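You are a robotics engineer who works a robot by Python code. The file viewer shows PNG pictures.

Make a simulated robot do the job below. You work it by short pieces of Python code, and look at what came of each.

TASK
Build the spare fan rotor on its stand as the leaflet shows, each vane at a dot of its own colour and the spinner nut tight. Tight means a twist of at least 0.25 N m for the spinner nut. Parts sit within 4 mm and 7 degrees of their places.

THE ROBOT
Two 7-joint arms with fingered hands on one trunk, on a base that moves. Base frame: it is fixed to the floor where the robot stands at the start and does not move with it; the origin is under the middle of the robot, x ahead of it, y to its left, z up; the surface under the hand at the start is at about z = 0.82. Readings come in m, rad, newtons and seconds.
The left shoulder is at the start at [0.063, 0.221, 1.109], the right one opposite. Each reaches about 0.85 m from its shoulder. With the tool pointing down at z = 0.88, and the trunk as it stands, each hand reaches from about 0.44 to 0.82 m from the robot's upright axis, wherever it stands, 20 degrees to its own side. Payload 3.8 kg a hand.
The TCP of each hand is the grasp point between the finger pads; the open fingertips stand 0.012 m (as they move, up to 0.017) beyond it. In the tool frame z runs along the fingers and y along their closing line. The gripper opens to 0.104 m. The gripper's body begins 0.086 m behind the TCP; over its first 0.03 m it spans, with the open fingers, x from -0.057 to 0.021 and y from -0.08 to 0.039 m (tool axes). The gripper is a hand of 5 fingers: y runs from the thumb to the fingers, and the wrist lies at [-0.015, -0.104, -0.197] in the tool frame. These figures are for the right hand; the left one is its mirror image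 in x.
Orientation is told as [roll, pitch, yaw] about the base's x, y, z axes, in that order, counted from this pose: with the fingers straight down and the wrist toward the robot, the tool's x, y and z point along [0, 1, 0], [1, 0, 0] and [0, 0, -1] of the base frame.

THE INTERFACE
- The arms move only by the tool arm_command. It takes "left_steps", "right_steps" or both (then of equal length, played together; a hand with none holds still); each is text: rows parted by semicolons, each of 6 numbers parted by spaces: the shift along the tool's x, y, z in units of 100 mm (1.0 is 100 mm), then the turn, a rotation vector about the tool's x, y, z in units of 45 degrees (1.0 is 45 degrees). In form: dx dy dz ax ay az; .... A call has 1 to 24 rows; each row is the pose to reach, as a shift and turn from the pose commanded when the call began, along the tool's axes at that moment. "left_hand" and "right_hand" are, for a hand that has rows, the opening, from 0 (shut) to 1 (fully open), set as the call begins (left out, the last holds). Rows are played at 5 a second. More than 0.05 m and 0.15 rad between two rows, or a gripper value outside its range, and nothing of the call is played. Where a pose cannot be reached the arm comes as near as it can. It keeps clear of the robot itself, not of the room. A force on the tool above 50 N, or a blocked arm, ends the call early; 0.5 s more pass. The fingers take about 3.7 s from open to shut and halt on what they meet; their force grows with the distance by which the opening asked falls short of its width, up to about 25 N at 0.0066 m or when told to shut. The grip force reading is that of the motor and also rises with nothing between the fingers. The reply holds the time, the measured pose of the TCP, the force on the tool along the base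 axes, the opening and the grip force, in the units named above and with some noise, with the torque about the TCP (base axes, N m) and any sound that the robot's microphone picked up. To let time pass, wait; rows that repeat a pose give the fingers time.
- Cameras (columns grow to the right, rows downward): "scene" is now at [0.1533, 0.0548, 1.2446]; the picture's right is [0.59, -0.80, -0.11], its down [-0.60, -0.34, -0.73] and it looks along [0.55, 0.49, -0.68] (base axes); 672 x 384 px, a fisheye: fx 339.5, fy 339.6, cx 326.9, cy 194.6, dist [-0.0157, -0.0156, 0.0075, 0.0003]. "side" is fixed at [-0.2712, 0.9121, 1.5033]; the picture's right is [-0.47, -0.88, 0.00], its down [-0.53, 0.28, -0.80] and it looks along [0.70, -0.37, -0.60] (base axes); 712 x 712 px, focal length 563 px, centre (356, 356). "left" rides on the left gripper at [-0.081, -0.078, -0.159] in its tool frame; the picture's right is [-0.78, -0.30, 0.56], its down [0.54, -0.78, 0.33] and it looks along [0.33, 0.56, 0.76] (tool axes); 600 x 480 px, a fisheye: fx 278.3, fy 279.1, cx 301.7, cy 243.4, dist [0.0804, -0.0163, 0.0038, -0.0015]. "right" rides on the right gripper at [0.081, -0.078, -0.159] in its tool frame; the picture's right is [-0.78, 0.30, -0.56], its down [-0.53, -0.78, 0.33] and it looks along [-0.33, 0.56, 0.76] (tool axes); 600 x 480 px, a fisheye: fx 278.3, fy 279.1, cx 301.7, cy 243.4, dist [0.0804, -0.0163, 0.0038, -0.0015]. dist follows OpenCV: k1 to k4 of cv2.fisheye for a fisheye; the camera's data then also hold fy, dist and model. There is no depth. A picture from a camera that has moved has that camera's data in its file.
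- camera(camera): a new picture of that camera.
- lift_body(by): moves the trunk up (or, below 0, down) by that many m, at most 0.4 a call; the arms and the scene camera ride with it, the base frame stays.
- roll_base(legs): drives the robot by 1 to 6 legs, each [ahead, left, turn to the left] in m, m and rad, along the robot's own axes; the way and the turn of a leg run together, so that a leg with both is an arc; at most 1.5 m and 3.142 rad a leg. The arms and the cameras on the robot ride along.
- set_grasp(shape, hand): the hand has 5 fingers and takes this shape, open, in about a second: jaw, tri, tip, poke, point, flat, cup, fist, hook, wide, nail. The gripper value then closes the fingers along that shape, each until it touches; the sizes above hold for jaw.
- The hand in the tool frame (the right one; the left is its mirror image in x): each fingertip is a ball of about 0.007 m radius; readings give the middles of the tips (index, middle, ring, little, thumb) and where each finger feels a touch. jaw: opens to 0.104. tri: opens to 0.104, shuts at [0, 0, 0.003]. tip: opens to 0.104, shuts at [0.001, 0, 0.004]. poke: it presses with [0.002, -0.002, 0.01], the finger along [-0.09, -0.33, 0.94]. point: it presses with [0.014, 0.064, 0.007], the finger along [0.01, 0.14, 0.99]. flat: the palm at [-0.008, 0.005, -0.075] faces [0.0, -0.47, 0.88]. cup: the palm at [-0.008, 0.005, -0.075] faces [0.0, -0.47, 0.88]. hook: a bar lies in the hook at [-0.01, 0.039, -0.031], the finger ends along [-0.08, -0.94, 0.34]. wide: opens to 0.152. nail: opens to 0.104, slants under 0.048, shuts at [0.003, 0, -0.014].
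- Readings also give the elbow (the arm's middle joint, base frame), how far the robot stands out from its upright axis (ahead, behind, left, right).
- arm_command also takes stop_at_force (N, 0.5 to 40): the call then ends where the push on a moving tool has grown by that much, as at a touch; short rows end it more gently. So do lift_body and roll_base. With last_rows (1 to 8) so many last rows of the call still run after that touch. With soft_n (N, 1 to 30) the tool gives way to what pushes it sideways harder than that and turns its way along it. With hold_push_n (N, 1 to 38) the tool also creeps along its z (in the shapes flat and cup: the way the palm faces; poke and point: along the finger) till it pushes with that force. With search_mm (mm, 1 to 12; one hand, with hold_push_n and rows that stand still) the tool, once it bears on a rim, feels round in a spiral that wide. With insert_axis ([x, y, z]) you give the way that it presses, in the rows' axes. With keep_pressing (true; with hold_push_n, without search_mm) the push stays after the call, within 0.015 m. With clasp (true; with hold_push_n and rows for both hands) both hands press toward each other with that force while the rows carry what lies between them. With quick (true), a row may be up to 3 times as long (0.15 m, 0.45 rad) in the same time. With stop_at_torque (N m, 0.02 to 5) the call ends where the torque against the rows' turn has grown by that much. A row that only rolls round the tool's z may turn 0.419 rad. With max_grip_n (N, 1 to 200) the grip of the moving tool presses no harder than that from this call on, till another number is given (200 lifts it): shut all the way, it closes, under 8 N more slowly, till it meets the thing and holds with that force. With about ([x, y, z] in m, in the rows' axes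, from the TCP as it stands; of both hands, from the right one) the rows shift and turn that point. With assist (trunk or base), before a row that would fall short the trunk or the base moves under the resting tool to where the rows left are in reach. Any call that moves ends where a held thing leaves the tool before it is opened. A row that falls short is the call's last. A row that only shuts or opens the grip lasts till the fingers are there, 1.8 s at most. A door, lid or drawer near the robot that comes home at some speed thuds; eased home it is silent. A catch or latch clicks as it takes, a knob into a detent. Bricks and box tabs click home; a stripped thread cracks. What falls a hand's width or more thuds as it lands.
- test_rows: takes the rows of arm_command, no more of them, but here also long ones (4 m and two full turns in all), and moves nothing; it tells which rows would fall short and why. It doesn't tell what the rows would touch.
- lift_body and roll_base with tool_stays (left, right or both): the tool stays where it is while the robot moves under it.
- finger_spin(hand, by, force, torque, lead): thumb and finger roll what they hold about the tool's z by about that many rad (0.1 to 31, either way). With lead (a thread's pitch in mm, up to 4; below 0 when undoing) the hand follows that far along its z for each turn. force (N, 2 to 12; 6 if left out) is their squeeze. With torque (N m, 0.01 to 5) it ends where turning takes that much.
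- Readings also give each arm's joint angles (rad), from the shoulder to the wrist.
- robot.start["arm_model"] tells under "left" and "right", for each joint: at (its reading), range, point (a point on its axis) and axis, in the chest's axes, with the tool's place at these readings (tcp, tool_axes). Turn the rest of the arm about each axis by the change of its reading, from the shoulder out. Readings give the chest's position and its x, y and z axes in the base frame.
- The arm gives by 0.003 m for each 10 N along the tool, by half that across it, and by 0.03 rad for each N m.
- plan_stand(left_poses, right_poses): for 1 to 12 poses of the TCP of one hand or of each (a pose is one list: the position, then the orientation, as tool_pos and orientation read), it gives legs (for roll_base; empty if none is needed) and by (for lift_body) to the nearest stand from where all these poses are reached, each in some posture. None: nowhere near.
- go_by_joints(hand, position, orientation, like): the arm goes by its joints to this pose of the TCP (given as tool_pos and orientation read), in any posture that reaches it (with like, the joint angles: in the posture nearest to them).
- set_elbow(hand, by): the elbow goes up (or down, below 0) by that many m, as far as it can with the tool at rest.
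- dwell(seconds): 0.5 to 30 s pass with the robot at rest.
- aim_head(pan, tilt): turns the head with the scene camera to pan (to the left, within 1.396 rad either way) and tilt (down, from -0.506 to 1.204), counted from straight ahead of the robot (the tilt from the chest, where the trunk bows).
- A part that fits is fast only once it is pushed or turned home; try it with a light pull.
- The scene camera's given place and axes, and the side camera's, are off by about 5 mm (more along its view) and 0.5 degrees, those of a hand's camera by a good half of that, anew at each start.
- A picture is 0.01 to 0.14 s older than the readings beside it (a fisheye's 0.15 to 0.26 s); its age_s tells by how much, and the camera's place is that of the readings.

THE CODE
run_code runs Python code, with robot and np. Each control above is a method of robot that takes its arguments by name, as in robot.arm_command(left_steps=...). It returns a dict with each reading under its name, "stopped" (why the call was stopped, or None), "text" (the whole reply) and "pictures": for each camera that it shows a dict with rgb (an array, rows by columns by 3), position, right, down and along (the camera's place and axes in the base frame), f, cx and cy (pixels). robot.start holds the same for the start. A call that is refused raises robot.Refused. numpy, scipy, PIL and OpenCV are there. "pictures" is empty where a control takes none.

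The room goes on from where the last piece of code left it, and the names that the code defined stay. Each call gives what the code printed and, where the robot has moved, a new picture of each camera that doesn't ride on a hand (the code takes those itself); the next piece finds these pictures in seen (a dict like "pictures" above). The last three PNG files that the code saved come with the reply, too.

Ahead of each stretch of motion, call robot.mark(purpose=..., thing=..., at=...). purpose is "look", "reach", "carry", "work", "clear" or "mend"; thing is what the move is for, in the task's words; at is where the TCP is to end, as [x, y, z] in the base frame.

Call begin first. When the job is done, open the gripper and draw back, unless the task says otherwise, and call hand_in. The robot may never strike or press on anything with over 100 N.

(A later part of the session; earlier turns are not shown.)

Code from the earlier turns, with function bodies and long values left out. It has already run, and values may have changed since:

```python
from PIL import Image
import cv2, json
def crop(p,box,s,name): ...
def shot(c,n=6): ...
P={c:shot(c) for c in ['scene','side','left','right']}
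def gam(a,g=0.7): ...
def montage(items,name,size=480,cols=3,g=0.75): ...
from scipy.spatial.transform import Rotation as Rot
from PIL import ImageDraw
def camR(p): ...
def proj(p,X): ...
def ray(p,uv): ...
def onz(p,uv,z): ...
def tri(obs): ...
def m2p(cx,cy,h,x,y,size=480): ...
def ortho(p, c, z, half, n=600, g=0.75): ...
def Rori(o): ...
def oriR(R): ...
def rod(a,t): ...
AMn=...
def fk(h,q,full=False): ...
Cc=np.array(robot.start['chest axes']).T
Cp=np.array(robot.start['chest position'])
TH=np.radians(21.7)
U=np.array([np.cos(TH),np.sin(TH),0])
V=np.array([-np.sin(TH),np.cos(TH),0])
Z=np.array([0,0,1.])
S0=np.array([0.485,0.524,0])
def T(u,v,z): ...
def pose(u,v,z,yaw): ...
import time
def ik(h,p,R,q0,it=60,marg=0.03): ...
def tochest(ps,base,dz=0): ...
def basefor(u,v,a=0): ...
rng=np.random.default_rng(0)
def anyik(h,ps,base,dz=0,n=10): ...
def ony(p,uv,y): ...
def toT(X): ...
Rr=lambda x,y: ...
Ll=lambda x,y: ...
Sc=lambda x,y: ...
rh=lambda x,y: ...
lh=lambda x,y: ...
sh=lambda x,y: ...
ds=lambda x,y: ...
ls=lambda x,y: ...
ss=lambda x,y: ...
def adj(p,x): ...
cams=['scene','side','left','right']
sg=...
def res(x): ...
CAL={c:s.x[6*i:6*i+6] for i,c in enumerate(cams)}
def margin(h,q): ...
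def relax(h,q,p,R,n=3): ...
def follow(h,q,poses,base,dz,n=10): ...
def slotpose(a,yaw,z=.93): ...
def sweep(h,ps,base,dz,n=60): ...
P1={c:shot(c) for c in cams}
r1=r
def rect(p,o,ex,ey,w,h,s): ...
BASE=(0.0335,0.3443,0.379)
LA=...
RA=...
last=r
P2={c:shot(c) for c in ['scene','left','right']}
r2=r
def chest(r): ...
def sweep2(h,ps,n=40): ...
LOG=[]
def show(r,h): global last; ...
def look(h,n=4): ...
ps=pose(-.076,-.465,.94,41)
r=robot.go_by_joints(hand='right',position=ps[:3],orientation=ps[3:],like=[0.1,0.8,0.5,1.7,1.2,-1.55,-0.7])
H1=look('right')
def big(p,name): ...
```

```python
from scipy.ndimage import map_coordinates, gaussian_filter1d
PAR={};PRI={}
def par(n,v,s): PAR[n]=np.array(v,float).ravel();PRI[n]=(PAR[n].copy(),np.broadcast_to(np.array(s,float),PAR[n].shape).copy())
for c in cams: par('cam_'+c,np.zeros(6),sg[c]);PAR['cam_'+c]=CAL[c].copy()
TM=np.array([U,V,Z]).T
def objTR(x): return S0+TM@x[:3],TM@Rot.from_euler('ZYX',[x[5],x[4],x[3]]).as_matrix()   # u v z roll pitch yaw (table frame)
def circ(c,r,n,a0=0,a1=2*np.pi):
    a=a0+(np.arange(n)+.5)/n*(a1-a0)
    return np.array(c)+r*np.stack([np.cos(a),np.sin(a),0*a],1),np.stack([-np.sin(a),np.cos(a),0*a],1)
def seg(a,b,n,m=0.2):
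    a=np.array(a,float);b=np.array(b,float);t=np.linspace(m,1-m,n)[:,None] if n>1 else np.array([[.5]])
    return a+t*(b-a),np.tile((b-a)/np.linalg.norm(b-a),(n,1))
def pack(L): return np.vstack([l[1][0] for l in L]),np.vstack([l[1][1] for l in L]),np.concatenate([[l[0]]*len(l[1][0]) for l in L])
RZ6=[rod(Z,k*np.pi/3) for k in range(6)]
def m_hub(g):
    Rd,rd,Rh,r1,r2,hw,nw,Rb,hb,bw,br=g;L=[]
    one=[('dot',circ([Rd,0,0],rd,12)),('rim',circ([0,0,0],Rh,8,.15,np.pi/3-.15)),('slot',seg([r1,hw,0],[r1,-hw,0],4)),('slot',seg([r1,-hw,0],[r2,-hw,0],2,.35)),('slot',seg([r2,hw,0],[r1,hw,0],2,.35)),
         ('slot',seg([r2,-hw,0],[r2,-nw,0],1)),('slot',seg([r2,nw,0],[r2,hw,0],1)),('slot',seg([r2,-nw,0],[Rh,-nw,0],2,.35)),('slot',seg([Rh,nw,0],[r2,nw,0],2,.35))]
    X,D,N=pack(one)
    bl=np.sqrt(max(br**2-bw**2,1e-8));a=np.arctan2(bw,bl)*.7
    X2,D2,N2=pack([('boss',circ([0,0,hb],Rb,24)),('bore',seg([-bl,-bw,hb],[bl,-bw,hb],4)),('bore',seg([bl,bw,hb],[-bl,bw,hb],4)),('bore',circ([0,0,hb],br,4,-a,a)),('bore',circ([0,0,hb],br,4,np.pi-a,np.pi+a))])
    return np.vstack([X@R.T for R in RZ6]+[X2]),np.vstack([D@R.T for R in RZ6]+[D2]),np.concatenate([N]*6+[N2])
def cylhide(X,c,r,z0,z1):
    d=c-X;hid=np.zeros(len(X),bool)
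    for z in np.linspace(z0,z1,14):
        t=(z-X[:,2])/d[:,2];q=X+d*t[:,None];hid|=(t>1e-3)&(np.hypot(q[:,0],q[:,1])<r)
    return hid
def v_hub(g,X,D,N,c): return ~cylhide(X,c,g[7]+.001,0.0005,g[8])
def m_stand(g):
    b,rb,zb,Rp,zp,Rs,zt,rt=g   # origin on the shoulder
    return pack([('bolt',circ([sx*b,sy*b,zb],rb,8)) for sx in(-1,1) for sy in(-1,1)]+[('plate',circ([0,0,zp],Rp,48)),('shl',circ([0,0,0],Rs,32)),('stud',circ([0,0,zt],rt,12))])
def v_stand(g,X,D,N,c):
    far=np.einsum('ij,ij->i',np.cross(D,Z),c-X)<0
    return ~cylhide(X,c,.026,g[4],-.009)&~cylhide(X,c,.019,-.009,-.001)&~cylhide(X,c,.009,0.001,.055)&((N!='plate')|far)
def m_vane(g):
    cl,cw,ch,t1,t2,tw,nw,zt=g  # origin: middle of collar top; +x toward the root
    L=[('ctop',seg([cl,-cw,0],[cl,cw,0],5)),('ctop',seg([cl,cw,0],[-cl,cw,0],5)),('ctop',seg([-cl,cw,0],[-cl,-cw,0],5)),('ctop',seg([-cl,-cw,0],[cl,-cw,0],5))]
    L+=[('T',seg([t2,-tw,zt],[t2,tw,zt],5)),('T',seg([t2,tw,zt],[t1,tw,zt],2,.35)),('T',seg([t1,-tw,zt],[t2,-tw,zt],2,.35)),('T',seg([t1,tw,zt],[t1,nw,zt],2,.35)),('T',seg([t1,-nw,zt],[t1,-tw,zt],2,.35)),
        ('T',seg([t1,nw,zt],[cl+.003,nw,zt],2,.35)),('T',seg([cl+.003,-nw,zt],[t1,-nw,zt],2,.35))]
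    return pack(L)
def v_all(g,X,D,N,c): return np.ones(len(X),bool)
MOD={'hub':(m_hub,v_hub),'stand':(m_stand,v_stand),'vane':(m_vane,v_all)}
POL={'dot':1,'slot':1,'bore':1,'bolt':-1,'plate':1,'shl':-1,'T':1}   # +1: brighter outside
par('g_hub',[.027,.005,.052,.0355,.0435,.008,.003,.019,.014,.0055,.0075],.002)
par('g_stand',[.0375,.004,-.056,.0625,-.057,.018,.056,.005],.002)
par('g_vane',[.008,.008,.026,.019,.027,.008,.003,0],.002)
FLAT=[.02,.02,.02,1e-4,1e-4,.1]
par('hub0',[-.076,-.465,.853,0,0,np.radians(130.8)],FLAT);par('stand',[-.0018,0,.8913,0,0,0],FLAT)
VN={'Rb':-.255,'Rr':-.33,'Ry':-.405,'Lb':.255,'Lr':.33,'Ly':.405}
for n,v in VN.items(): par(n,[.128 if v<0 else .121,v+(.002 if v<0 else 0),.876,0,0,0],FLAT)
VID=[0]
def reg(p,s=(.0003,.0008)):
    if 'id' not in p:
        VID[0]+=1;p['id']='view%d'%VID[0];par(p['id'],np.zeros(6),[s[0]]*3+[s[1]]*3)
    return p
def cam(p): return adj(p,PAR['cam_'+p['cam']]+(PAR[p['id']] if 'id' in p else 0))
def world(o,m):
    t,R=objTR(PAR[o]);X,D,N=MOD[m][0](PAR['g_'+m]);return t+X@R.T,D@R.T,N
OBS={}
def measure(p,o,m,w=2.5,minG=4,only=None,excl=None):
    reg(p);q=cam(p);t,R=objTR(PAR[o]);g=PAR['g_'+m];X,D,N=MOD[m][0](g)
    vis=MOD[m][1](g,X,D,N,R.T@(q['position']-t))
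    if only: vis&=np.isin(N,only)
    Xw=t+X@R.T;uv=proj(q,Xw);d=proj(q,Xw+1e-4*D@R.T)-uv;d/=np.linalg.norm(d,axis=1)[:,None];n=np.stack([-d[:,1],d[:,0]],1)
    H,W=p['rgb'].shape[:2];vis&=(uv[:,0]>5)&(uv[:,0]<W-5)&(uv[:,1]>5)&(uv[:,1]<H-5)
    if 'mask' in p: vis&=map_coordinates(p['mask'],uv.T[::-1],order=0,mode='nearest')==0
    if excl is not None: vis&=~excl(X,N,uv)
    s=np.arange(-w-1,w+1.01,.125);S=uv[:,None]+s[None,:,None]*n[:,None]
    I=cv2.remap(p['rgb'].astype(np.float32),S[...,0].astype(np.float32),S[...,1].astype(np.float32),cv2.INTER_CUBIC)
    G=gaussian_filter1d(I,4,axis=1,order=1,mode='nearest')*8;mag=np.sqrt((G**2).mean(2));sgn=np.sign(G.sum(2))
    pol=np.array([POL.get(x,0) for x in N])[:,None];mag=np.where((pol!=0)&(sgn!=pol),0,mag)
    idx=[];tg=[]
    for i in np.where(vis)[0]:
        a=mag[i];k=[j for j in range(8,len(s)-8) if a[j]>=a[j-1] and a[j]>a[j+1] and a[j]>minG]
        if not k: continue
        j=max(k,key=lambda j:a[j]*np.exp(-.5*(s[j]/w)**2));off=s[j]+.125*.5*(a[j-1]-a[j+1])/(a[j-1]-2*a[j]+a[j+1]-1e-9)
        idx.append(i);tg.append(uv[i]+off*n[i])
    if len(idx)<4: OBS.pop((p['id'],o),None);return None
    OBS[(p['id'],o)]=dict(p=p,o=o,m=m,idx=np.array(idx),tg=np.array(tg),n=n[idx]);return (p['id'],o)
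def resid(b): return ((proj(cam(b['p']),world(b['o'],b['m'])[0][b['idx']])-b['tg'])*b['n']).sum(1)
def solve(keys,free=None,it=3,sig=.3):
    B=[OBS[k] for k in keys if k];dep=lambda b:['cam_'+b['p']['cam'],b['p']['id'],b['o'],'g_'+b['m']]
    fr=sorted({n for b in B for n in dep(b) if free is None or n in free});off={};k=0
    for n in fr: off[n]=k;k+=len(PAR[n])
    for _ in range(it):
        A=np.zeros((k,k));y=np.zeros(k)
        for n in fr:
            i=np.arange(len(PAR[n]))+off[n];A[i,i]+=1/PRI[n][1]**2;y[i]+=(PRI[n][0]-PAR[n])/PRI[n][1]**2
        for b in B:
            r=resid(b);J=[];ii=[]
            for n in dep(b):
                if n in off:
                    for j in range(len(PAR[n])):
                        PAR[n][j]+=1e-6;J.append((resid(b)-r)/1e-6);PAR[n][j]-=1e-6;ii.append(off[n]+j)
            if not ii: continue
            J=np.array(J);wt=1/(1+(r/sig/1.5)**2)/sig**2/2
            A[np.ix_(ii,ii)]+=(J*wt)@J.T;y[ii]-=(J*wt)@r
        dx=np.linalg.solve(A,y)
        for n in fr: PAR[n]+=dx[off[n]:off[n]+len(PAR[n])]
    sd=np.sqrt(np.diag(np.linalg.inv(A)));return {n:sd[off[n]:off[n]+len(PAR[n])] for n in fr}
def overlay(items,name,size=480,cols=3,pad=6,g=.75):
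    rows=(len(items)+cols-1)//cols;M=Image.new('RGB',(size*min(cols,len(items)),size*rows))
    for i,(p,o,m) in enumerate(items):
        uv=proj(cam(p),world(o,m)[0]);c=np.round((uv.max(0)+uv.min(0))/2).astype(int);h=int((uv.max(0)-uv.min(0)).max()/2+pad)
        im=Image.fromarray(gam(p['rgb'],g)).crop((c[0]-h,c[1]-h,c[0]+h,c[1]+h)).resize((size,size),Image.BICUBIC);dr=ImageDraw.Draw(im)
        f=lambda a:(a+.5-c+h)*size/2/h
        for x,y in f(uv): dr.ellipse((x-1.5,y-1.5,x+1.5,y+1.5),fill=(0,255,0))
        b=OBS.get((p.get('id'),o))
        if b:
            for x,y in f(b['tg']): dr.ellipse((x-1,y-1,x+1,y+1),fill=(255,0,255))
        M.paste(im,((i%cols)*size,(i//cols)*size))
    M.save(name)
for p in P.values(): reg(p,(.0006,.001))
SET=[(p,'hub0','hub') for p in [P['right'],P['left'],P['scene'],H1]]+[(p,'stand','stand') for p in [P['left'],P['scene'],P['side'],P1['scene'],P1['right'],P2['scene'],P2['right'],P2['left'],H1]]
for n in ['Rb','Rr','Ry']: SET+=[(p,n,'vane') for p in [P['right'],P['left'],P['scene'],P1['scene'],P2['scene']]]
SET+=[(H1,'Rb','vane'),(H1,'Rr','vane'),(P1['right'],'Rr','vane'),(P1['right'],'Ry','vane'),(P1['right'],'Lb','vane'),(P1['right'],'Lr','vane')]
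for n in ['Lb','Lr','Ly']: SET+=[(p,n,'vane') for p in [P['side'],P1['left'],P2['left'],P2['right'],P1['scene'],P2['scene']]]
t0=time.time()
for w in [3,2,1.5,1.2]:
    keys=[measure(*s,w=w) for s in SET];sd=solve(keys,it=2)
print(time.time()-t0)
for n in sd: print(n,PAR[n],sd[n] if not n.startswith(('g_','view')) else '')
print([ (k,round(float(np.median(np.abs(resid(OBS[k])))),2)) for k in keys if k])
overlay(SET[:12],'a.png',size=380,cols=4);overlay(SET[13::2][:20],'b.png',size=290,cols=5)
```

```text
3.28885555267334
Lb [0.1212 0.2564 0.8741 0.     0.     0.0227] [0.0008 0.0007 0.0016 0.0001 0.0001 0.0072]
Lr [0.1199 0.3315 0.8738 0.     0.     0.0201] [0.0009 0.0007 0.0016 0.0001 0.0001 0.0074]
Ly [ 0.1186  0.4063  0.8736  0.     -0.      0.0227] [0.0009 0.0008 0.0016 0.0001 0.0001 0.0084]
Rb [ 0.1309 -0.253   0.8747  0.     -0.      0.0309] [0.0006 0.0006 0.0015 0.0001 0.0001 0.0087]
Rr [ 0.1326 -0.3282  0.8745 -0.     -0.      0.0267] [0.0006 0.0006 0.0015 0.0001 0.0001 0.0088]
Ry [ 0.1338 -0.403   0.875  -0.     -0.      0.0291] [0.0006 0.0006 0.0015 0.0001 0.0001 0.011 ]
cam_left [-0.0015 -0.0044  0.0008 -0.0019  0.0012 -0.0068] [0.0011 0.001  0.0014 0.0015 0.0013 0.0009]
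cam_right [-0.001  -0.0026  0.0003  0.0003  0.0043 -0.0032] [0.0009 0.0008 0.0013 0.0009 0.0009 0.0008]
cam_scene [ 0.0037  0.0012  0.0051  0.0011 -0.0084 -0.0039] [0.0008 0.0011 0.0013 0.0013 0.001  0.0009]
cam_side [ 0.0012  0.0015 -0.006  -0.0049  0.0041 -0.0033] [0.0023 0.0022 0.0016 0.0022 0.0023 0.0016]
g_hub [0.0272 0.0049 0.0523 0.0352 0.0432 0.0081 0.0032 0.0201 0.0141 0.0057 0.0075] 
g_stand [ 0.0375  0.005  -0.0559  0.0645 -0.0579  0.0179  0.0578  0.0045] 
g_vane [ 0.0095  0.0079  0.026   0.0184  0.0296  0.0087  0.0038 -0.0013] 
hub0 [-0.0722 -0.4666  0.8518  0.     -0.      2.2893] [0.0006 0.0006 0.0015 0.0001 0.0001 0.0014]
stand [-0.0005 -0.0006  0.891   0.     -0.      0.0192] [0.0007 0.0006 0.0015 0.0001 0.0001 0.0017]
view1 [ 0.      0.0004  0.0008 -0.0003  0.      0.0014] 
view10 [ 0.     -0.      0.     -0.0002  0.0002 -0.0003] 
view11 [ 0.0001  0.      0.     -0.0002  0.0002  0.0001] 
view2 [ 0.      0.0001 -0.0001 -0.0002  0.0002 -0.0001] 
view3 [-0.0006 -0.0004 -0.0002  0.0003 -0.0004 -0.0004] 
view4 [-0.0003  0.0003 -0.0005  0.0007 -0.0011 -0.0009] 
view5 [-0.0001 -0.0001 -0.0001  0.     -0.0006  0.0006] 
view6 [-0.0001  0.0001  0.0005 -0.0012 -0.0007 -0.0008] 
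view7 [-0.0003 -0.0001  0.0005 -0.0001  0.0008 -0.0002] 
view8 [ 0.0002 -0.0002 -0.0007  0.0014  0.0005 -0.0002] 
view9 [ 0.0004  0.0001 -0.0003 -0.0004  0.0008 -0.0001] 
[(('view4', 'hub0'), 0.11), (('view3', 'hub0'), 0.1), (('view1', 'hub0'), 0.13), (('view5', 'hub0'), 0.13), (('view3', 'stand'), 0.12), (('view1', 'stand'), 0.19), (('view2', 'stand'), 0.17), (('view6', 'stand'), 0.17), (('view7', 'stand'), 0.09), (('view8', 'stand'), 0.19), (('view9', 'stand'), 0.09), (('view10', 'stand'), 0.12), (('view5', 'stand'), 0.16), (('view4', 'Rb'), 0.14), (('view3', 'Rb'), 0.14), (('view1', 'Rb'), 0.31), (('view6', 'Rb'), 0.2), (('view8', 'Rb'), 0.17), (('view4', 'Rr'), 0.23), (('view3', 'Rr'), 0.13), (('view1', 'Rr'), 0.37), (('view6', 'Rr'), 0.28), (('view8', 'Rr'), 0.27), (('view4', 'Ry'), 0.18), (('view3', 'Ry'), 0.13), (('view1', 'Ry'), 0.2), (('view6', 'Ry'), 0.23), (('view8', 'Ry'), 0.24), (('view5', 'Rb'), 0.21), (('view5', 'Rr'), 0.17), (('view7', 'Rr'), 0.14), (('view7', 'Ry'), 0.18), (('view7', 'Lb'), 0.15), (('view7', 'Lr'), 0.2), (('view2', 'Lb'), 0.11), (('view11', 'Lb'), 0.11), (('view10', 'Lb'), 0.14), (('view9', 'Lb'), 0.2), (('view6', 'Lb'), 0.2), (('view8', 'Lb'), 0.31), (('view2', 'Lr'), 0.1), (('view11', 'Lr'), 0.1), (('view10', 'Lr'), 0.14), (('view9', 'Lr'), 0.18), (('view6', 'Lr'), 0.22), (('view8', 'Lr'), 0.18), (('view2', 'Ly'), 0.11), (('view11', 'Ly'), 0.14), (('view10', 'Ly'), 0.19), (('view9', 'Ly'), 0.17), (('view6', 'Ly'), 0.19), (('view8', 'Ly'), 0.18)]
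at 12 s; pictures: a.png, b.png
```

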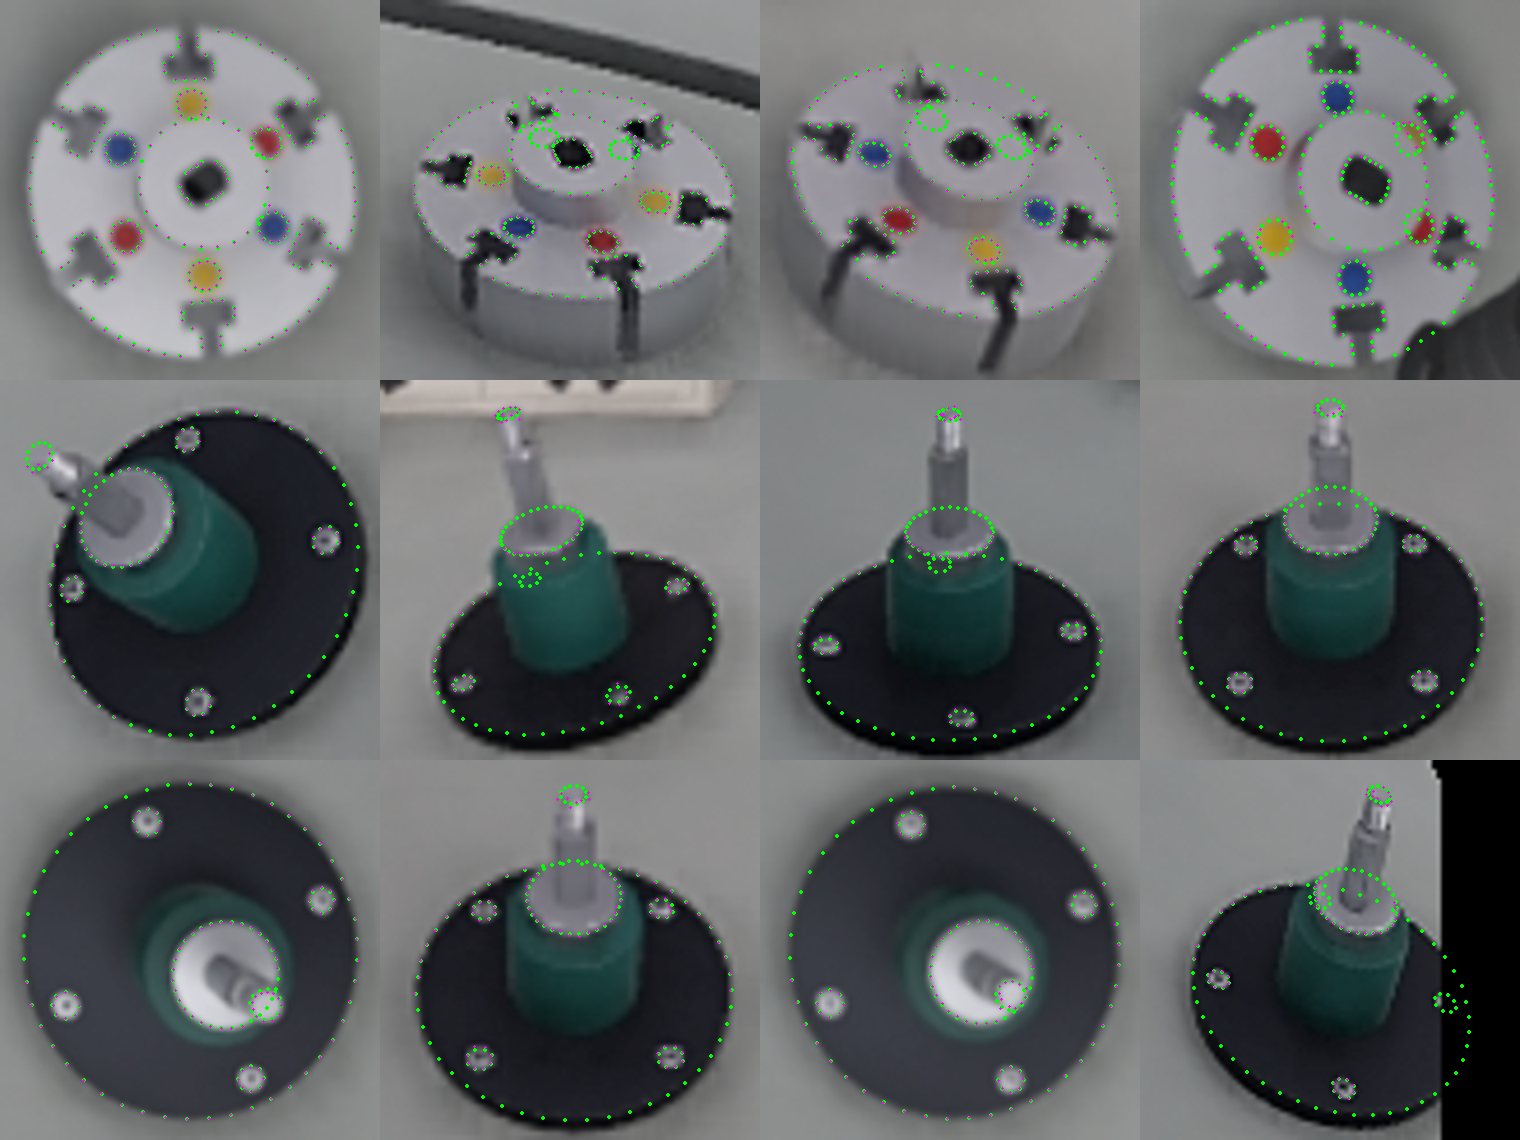

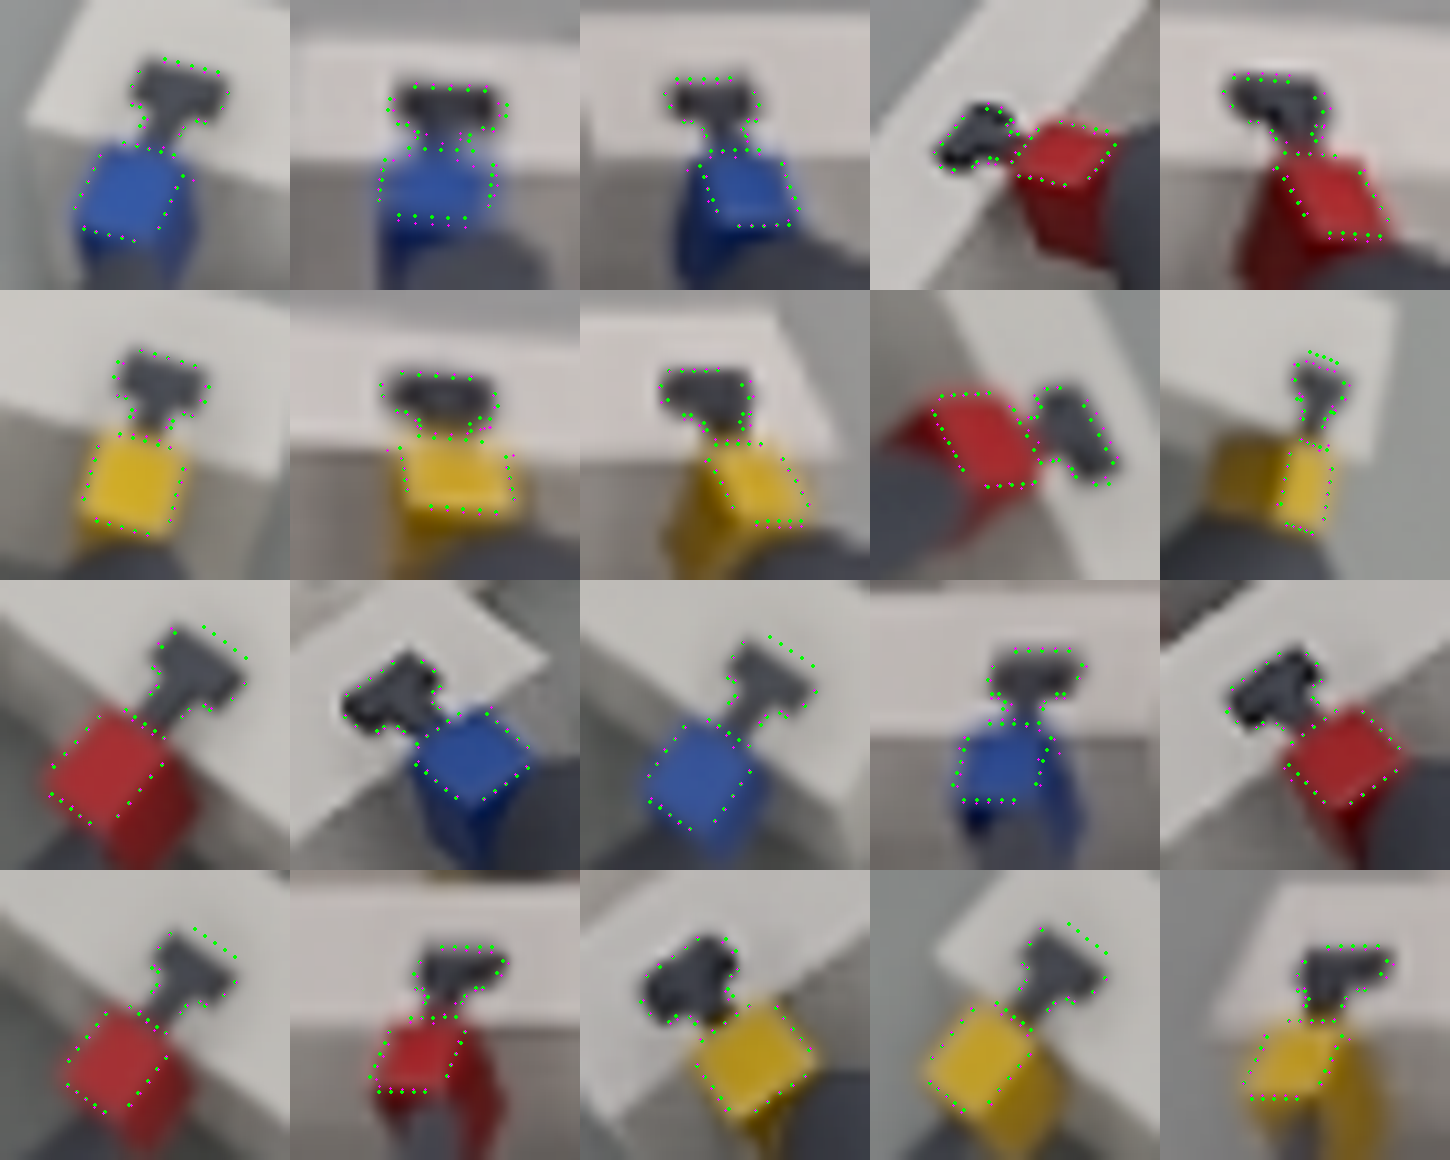

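```python
def mount(h):
    L=[p for p in LOG if p['cam']==h]
    Rm=Rot.from_matrix([Rori(p['ori']).T@camR(p) for p in L]).mean().as_matrix()
    tm=np.mean([(camR(p)@Rm.T).T@(p['position']-p['tool']) for p in L],0);return tm,Rm
def toolof(p):
    tm,Rm=mount(p['cam']);R=camR(p)@Rm.T;return p['position']-R@tm,R
def now(h): return toolof(look(h,1))
def PR(u,v,z,yaw): return T(u,v,z),Rori([0,0,TH+np.radians(yaw)])
def fmt(pr):
    o=np.degrees(oriR(TM.T@pr[1]));return '%s rpy %s'%(toT(pr[0]),o.round(2))
def rows(start,poses):
    p0,Rs=start
    return '; '.join(' '.join('%.5f'%x for x in np.r_[Rs.T@(p-p0)*10,Rot.from_matrix(Rs.T@R).as_rotvec()/(np.pi/4)]) for p,R in poses)
def path(way,step=.035,astep=.14,nmin=1,ease=True,smooth=0):
    D=[]
    for (pa,Ra),(pb,Rb) in zip(way[:-1],way[1:]):
        rv=Rot.from_matrix(Rb@Ra.T).as_rotvec();c=max(np.linalg.norm(pb-pa)/step,np.linalg.norm(rv)/astep,1e-6);D.append((c,rv))
    cs=np.r_[0,np.cumsum([d[0] for d in D])];tot=cs[-1]
    n=max(nmin,int(np.ceil(tot))+(1 if ease and tot>1.5 else 0));w=np.ones(n)
    if ease and n>2: w[0]=w[-1]=.5
    out=[]
    def at(s):
        s=min(max(s,0),tot);i=min(np.searchsorted(cs,s,side='right')-1,len(D)-1);t=(s-cs[i])/D[i][0]
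        return way[i][0]*(1-t)+way[i+1][0]*t,Rot.from_rotvec(D[i][1]*t).as_matrix()@way[i][1]
    for s in np.cumsum(w)/w.sum()*tot:
        p,R=at(s);k=min(smooth,s,tot-s)
        if k>1e-6: p=np.mean([at(s+e)[0] for e in np.linspace(-k,k,9)],0)
        out.append((p,R))
    return out
def move(h,*way,hand=None,step=.035,astep=.14,nmin=1,hold=0,smooth=0,test=False,start=None,**kw):
    st=start or now(h);ps=path([st]+list(way),step,astep,nmin,smooth=smooth);ps+=[ps[-1]]*hold
    a={h+'_steps':rows(st,ps)}
    if test: return print(len(ps),robot.test_rows(**a)['text'])
    if hand is not None: a[h+'_hand']=float(hand)
    r=robot.arm_command(**a,**kw);show(r,h);print('   now',fmt(now(h)));return r
def still(h,n,hand=None,**kw):
    a={h+'_steps':'; '.join(['0 0 0 0 0 0']*n)}
    if hand is not None: a[h+'_hand']=float(hand)
    r=robot.arm_command(**a,**kw);show(r,h);print('   now',fmt(now(h)));return r
def mark(pu,th,pr): robot.mark(purpose=pu,thing=th,at=[float(x) for x in pr[0]])
print(mount('right'),fmt(now('right')))
g=PR(-.0722,-.4666,.877,41);mark('reach','hub',g)
r=move('right',g,hand=.58,step=.02,nmin=7);print(r['right_fingertips'],r['pictures'].keys())
H2=look('right');big(H2,'a.png')
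```

```text
(array([ 0.0787, -0.0787, -0.1597]), array([[-0.7764, -0.5345, -0.334 ],
       [ 0.2958, -0.7769,  0.5558],
       [-0.5566,  0.3327,  0.7613]])) [-0.0765 -0.4645  0.9396] rpy [-0.11 -0.15 41.17]
t 13.6 stopped: None | T [-0.0723 -0.4677  0.8762] rp [0.002, 0.003] yaw 40.87 F [0.3, -1.3, -1.2] M [-0.03, -0.02, 0.02] open 0.0597 grip 0.1
   > right joints allow a turn about the tool's z of: [4.712, -2.269]
   now [-0.0723 -0.468   0.8765] rpy [ 0.19  0.18 40.89]
[[0.0084, 0.0373, 0.0042], [-0.0091, 0.0374, 0.0043], [-0.0257, -0.0069, -0.0545], [-0.0373, -0.0075, -0.0619], [0.0002, -0.0375, 0.003]] dict_keys([])
at 14 s; pictures: scene, side, a.png
```

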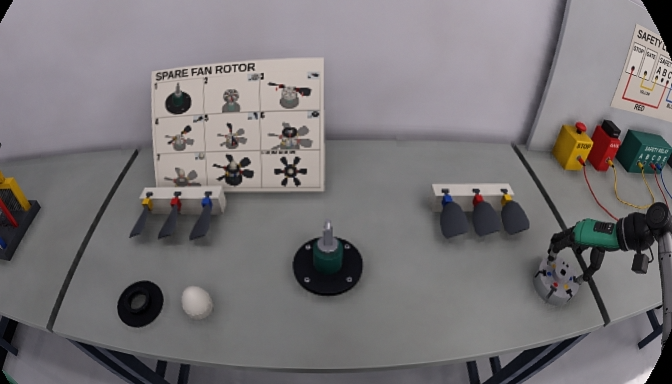

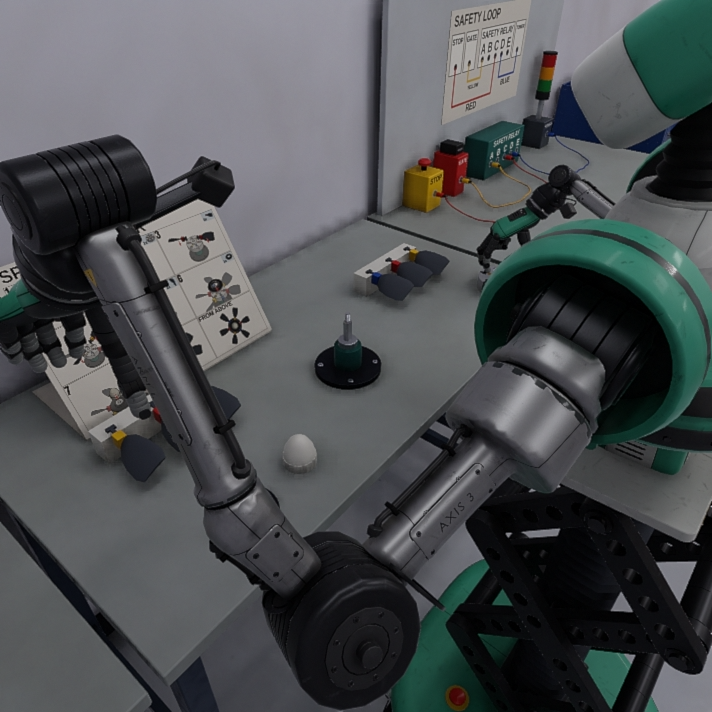

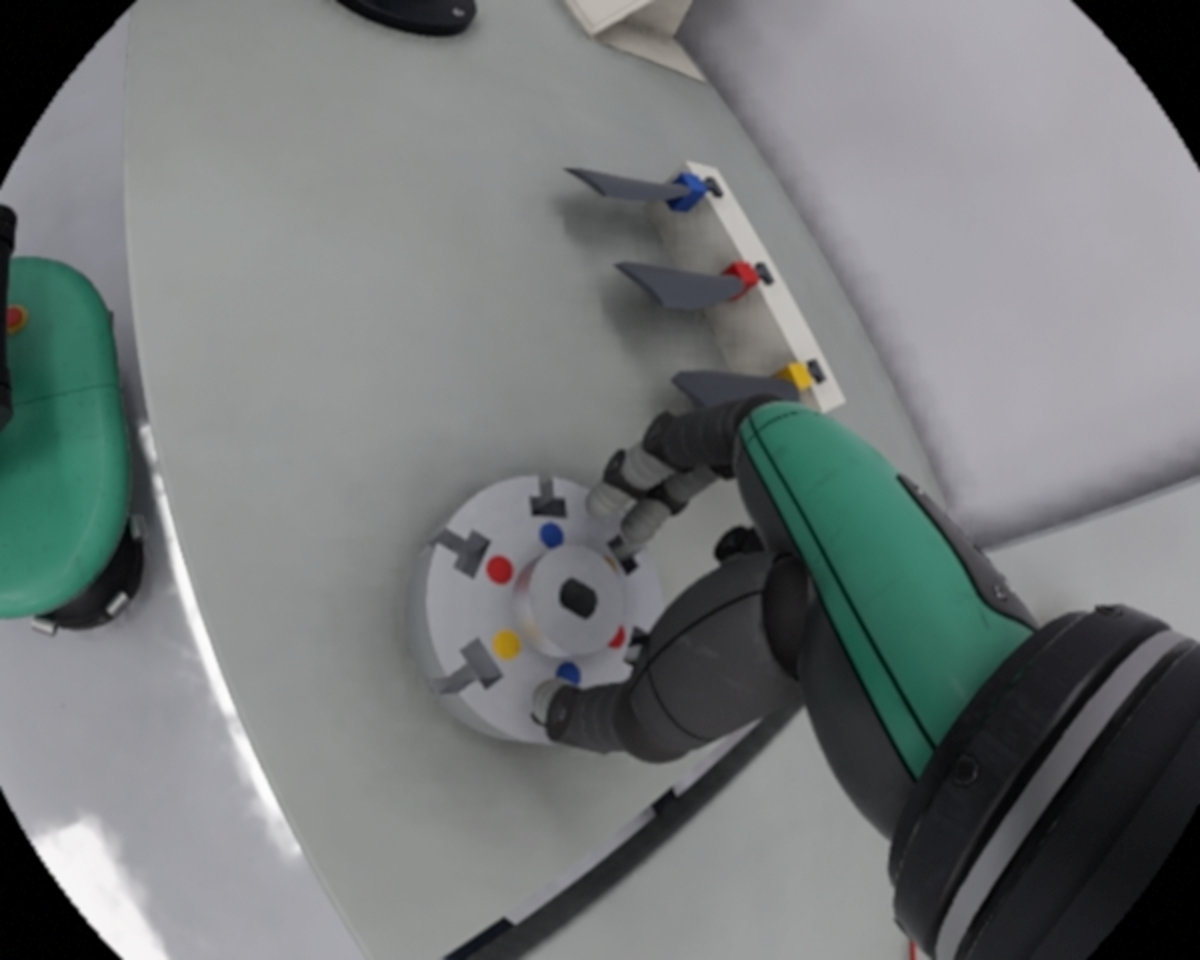

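```python
def handmask(p,thr=75):
    a=p['rgb'].astype(int);m=((a.max(2)<thr)|((a[...,1]-a[...,0])>25)&(a[...,1]>a[...,2])).astype(np.uint8)
    m=cv2.morphologyEx(m,cv2.MORPH_CLOSE,np.ones((3,3),np.uint8));m=cv2.morphologyEx(m,cv2.MORPH_OPEN,cv2.getStructuringElement(cv2.MORPH_ELLIPSE,(19,19)))
    m=cv2.dilate(m,cv2.getStructuringElement(cv2.MORPH_ELLIPSE,(9,9)))
    t,R=toolof(p);p['tips']=np.array(last[p['cam']+'_fingertips'])
    for uv in proj(cam(p),t+p['tips']@R.T): cv2.circle(m,(int(round(uv[0])),int(round(uv[1]))),12,1,-1)
    p['mask']=m;return p
def tipsview(p,name,box=(230,220,370,380),s=7):
    t,R=toolof(p);im=Image.fromarray(gam(p['rgb'],.7)).crop(box).resize(((box[2]-box[0])*s,(box[3]-box[1])*s),Image.BICUBIC);dr=ImageDraw.Draw(im);q=cam(p)
    for X in t+p['tips']@R.T:
        x,y=(proj(q,X)+.5-box[:2])*s;rr=.007/np.linalg.norm(X-q['position'])*280*s;dr.ellipse((x-rr,y-rr,x+rr,y+rr),outline=(0,255,0))
    im.save(name)
handmask(H2);SET+=[(H2,'hub0','hub'),(H2,'Rb','vane'),(H2,'Rr','vane'),(H2,'Ry','vane')]
def ba(ws=(2,1.5,1.2),pr=()):
    global keys
    for w in ws:
        keys=[measure(*s,w=w) for s in SET];sd=solve(keys,it=2)
    for n in pr: print(n,PAR[n],sd[n])
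ba(pr=['hub0','stand','cam_right',H2['id'] if 'id' in H2 else 'g_hub'])
t,R=toolof(H2);print('hub in tool',R.T@(objTR(PAR['hub0'])[0]-t))
tipsview(H2,'a.png');overlay([(H2,'hub0','hub')],'b.png',size=800)
```

```text
hub0 [-0.0715 -0.4667  0.8518  0.     -0.      2.2897] [0.0005 0.0006 0.0015 0.0001 0.0001 0.0011]
stand [ 0.0001 -0.0007  0.8908  0.     -0.      0.0195] [0.0006 0.0006 0.0015 0.0001 0.0001 0.0017]
cam_right [-0.0009 -0.0036  0.0007 -0.0006  0.0039 -0.0039] [0.0009 0.0007 0.0012 0.0008 0.0008 0.0008]
g_hub [0.0273 0.0051 0.0523 0.0351 0.0432 0.0081 0.0032 0.0201 0.0141 0.0058 0.0078] [0.0001 0.     0.0001 0.0001 0.0001 0.0001 0.0001 0.0001 0.0001 0.0001 0.0001]
hub in tool [0.0003 0.0015 0.0247]
at 14 s; pictures: a.png, b.png
```

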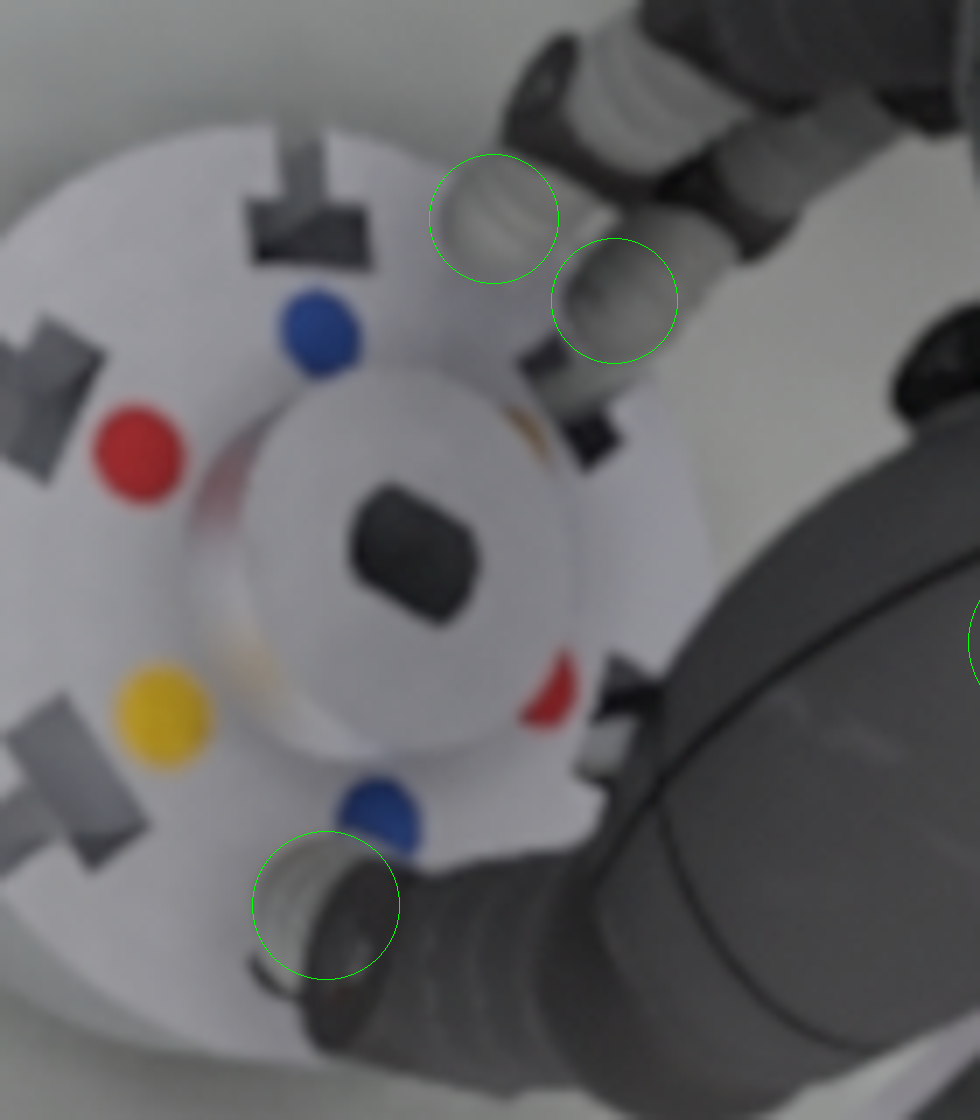

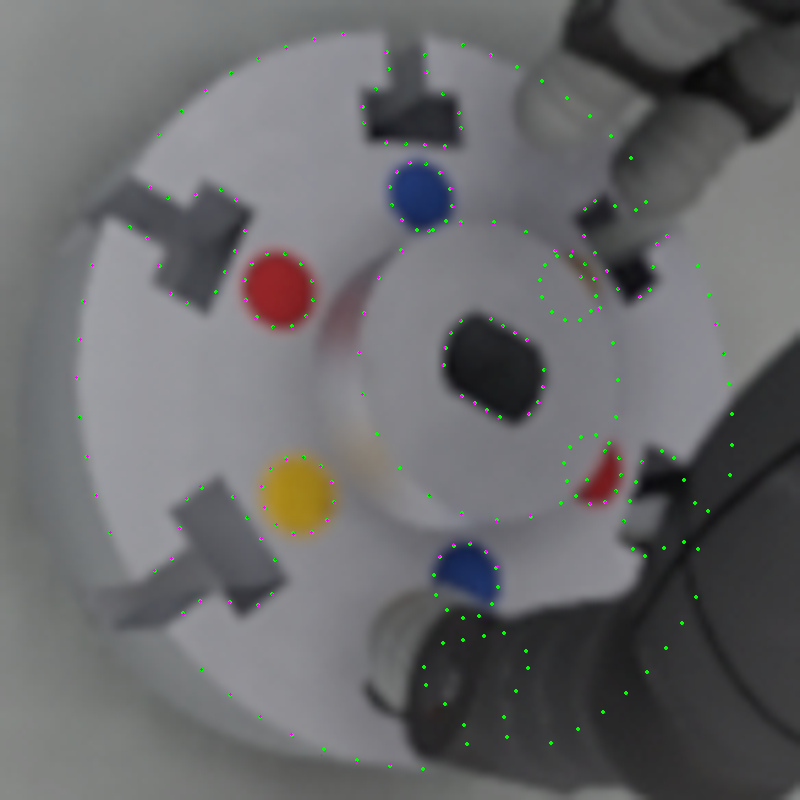

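```python
g=PR(-.0715,-.4667,.8645,41);mark('reach','hub',g)
r=move('right',g,nmin=2,stop_at_force=5)
r=still('right',4,hand=0.0);print(r['right_fingertips'])
H3=handmask(look('right'))
FREE6=[.01,.01,.01,.1,.1,.1]
def fit1(p,name,m,init,pri=FREE6,ws=(3,2,1.5,1.2),**kw):
    par(name,init,pri);ps=p if isinstance(p,list) else [p]
    for w in ws: sd=solve([measure(q,name,m,w=w,**kw) for q in ps],free=[name],it=2)
    x=PAR[name];print(name,x[:3],np.degrees(x[3:]).round(2),'sd',(sd[name][:3]*1e3).round(2),np.degrees(sd[name][3:]).round(2));return objTR(x)
def rel(a,b): return a[1].T@(b[0]-a[0]),a[1].T@b[1]
def mul(a,b): return a[0]+a[1]@b[0],a[1]@b[1]
def inv(a): return -a[1].T@a[0],a[1].T
def toX(pr): e=Rot.from_matrix(TM.T@pr[1]).as_euler('ZYX');return np.r_[toT(pr[0]),e[2],e[1],e[0]]
G=rel(toolof(H3),fit1(H3,'hubA','hub',PAR['hub0']));print(G[0])
overlay([(H3,'hubA','hub')],'b.png',size=800)
move('right',PR(-.0715,-.4667,.93,41),PR(-.02,-.2,1.0,11),PR(0,-.06,1.005,1),test=True)
```

```text
t 14.5 stopped: None | T [-0.0719 -0.4667  0.8652] rp [-0.003, -0.004] yaw 40.87 F [-0.3, -0.4, -0.4] M [0.06, -0.02, -0.04] open 0.0597 grip 0.1
   > right joints allow a turn about the tool's z of: [4.712, -2.269]
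   now [-0.0722 -0.4667  0.8655] rpy [-0.22 -0.12 40.97]
t 17.4 stopped: None | T [-0.0715 -0.4667  0.8647] rp [-0.003, -0.002] yaw 40.87 F [-0.2, -0.1, 0.9] M [-0.02, 0.01, 0.04] open 0.029 grip 24.6
   > left_mean force: [-0.01, 0.04, -0.03]
   > right_mean force: [-0.1, 0.17, -0.09]
   > right_touch: [[0.0081, 0.0183, 0.0043], [-0.0069, 0.018, 0.0042], -, -, [-0.0002, -0.0201, 0.0032]]
   > right joints allow a turn about the tool's z of: [4.712, -2.269]
   now [-0.0729 -0.4653  0.8637] rpy [-0.13 -0.09 40.95]
[[0.0098, 0.022, 0.0047], [-0.0095, 0.0224, 0.0036], [-0.025, -0.0049, -0.0652], [-0.0365, -0.0056, -0.0707], [0.0008, -0.0241, 0.0032]]
hubA [-0.0727 -0.4659  0.8506] [  0.02  -0.08 131.19] sd [0.15 0.05 0.23] [0.24 0.28 0.12]
[-0.0005 -0.0003  0.0132]
15 every row is in reach
right fingertips at the last pose, as now bent (base frame): [[0.525, 0.486, 1.003], [0.533, 0.468, 1.003], [0.514, 0.443, 1.073], [0.518, 0.432, 1.078], [0.486, 0.46, 1.004]]
at 17 s; pictures: scene, side, b.png
```

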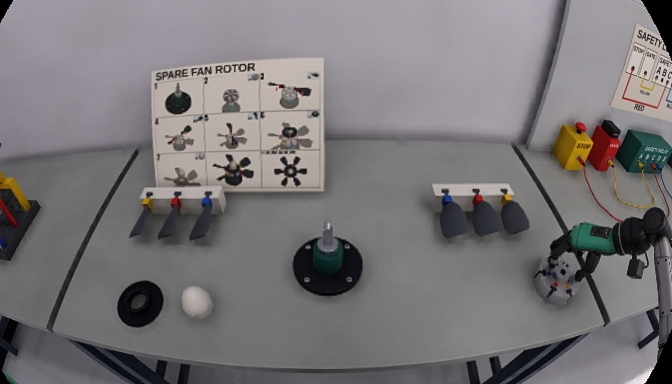

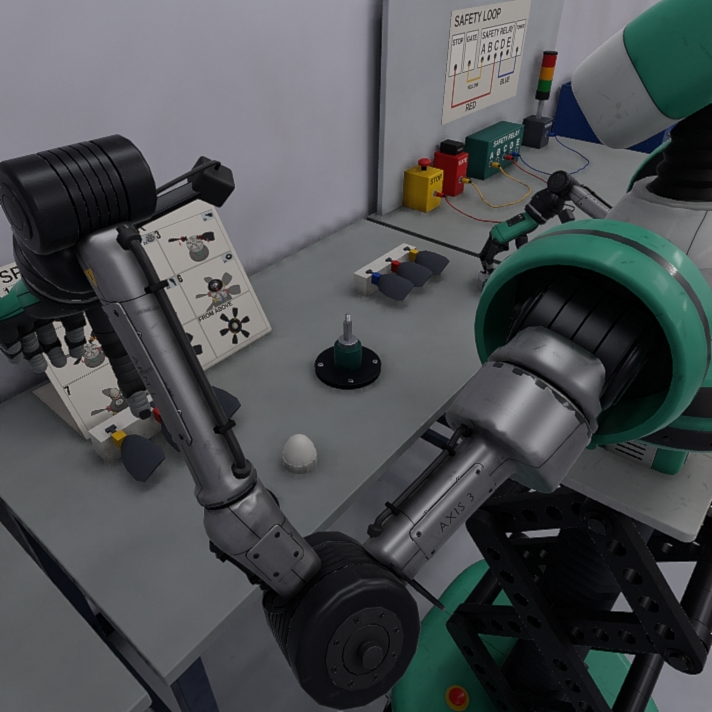

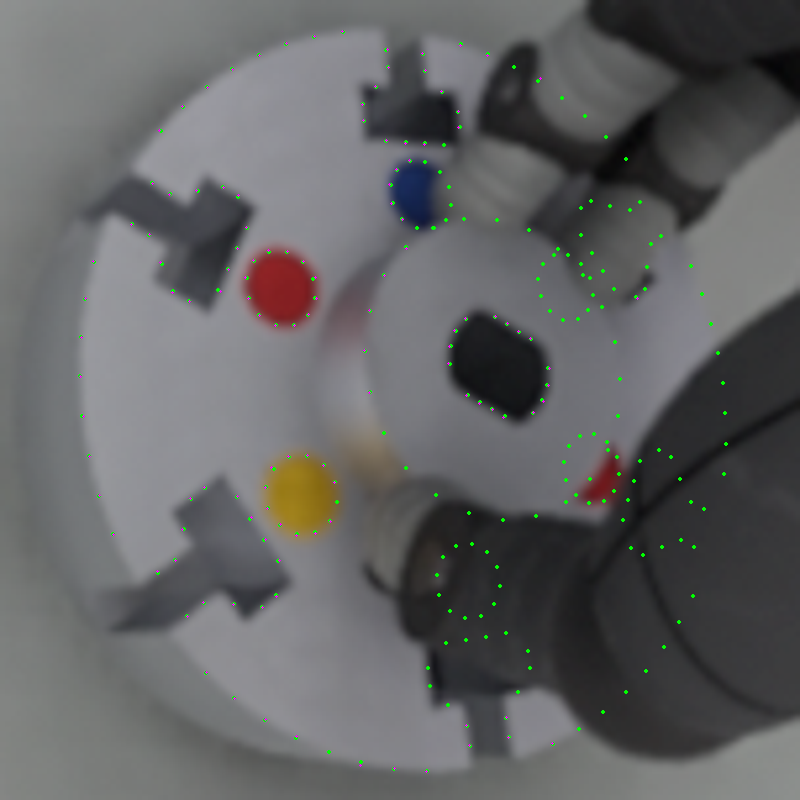

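```python
def reg(p,s=(.0006,.0006)):
    if 'id' not in p:
        VID[0]+=1;p['id']='view%d'%VID[0];par(p['id'],np.zeros(6),[s[0]]*3+[s[1]]*3)
    return p
for n in PRI:
    if n.startswith('view'): PRI[n][1][:]=.0006
EST={}
def blend(a,b,k): return a[0]*(1-k)+b[0]*k,Rot.from_rotvec(k*Rot.from_matrix(b[1]@a[1].T).as_rotvec()).as_matrix()@a[1]
def meas(h):
    a=now(h);b=(np.array(last[h+'_tool_pos']),Rori(last[h+'_orientation']));return (a[0]+b[0])/2,a[1]
def move(h,*way,hand=None,step=.035,astep=.14,nmin=1,hold=0,smooth=0,test=False,**kw):
    st=EST[h];ps=path([st]+list(way),step,astep,nmin,smooth=smooth);ps+=[ps[-1]]*hold
    a={h+'_steps':rows(st,ps)}
    if test: return print(len(ps),robot.test_rows(**a)['text'].split('\n')[:-1])
    if hand is not None: a[h+'_hand']=float(hand)
    r=robot.arm_command(**a,**kw);show(r,h);m=meas(h)
    bad=r['stopped'] or 'hold_push_n' in kw or 'soft_n' in kw or np.linalg.norm(m[0]-ps[-1][0])>.003
    EST[h]=m if bad else blend(ps[-1],m,.35);print('   meas',fmt(m),' est',fmt(EST[h]));return r
def still(h,n,**kw): return move(h,EST[h],hold=n-1,**kw)
EST['right']=(T(-.0721,-.4664,.8648),now('right')[1])
g=PR(0,-.08,1.003,1);mark('carry','hub',PR(0,0,.934,1))
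r=move('right',PR(-.0715,-.4667,.93,41),PR(-.02,-.22,1.0,11),g,smooth=1);print(r['right_joint angles'])
H4=handmask(look('right'));big(H4,'a.png');S4=look('scene')
```

```text
t 21.0 stopped: None | T [ 0.0001 -0.0792  1.0034] rp [0.001, 0.003] yaw 1.22 F [0.4, 0.3, -5.7] M [0.0, 0.0, 0.0] open 0.0285 grip 25.2
   > right_touch: [[0.0075, 0.0186, 0.0034], [-0.0071, 0.0186, 0.0036], -, -, [-0.0005, -0.0199, 0.0038]]
   > right joints allow a turn about the tool's z of: [0.349, -3.84]
   meas [ 0.0012 -0.0797  1.0034] rpy [0.03 0.23 1.12]  est [ 0.0004 -0.0799  1.0031] rpy [0.01 0.08 1.04]
[0.707, 0.316, -0.593, 2.04, 0.274, -1.833, 0.679]
at 21 s; pictures: scene, side, a.png
```

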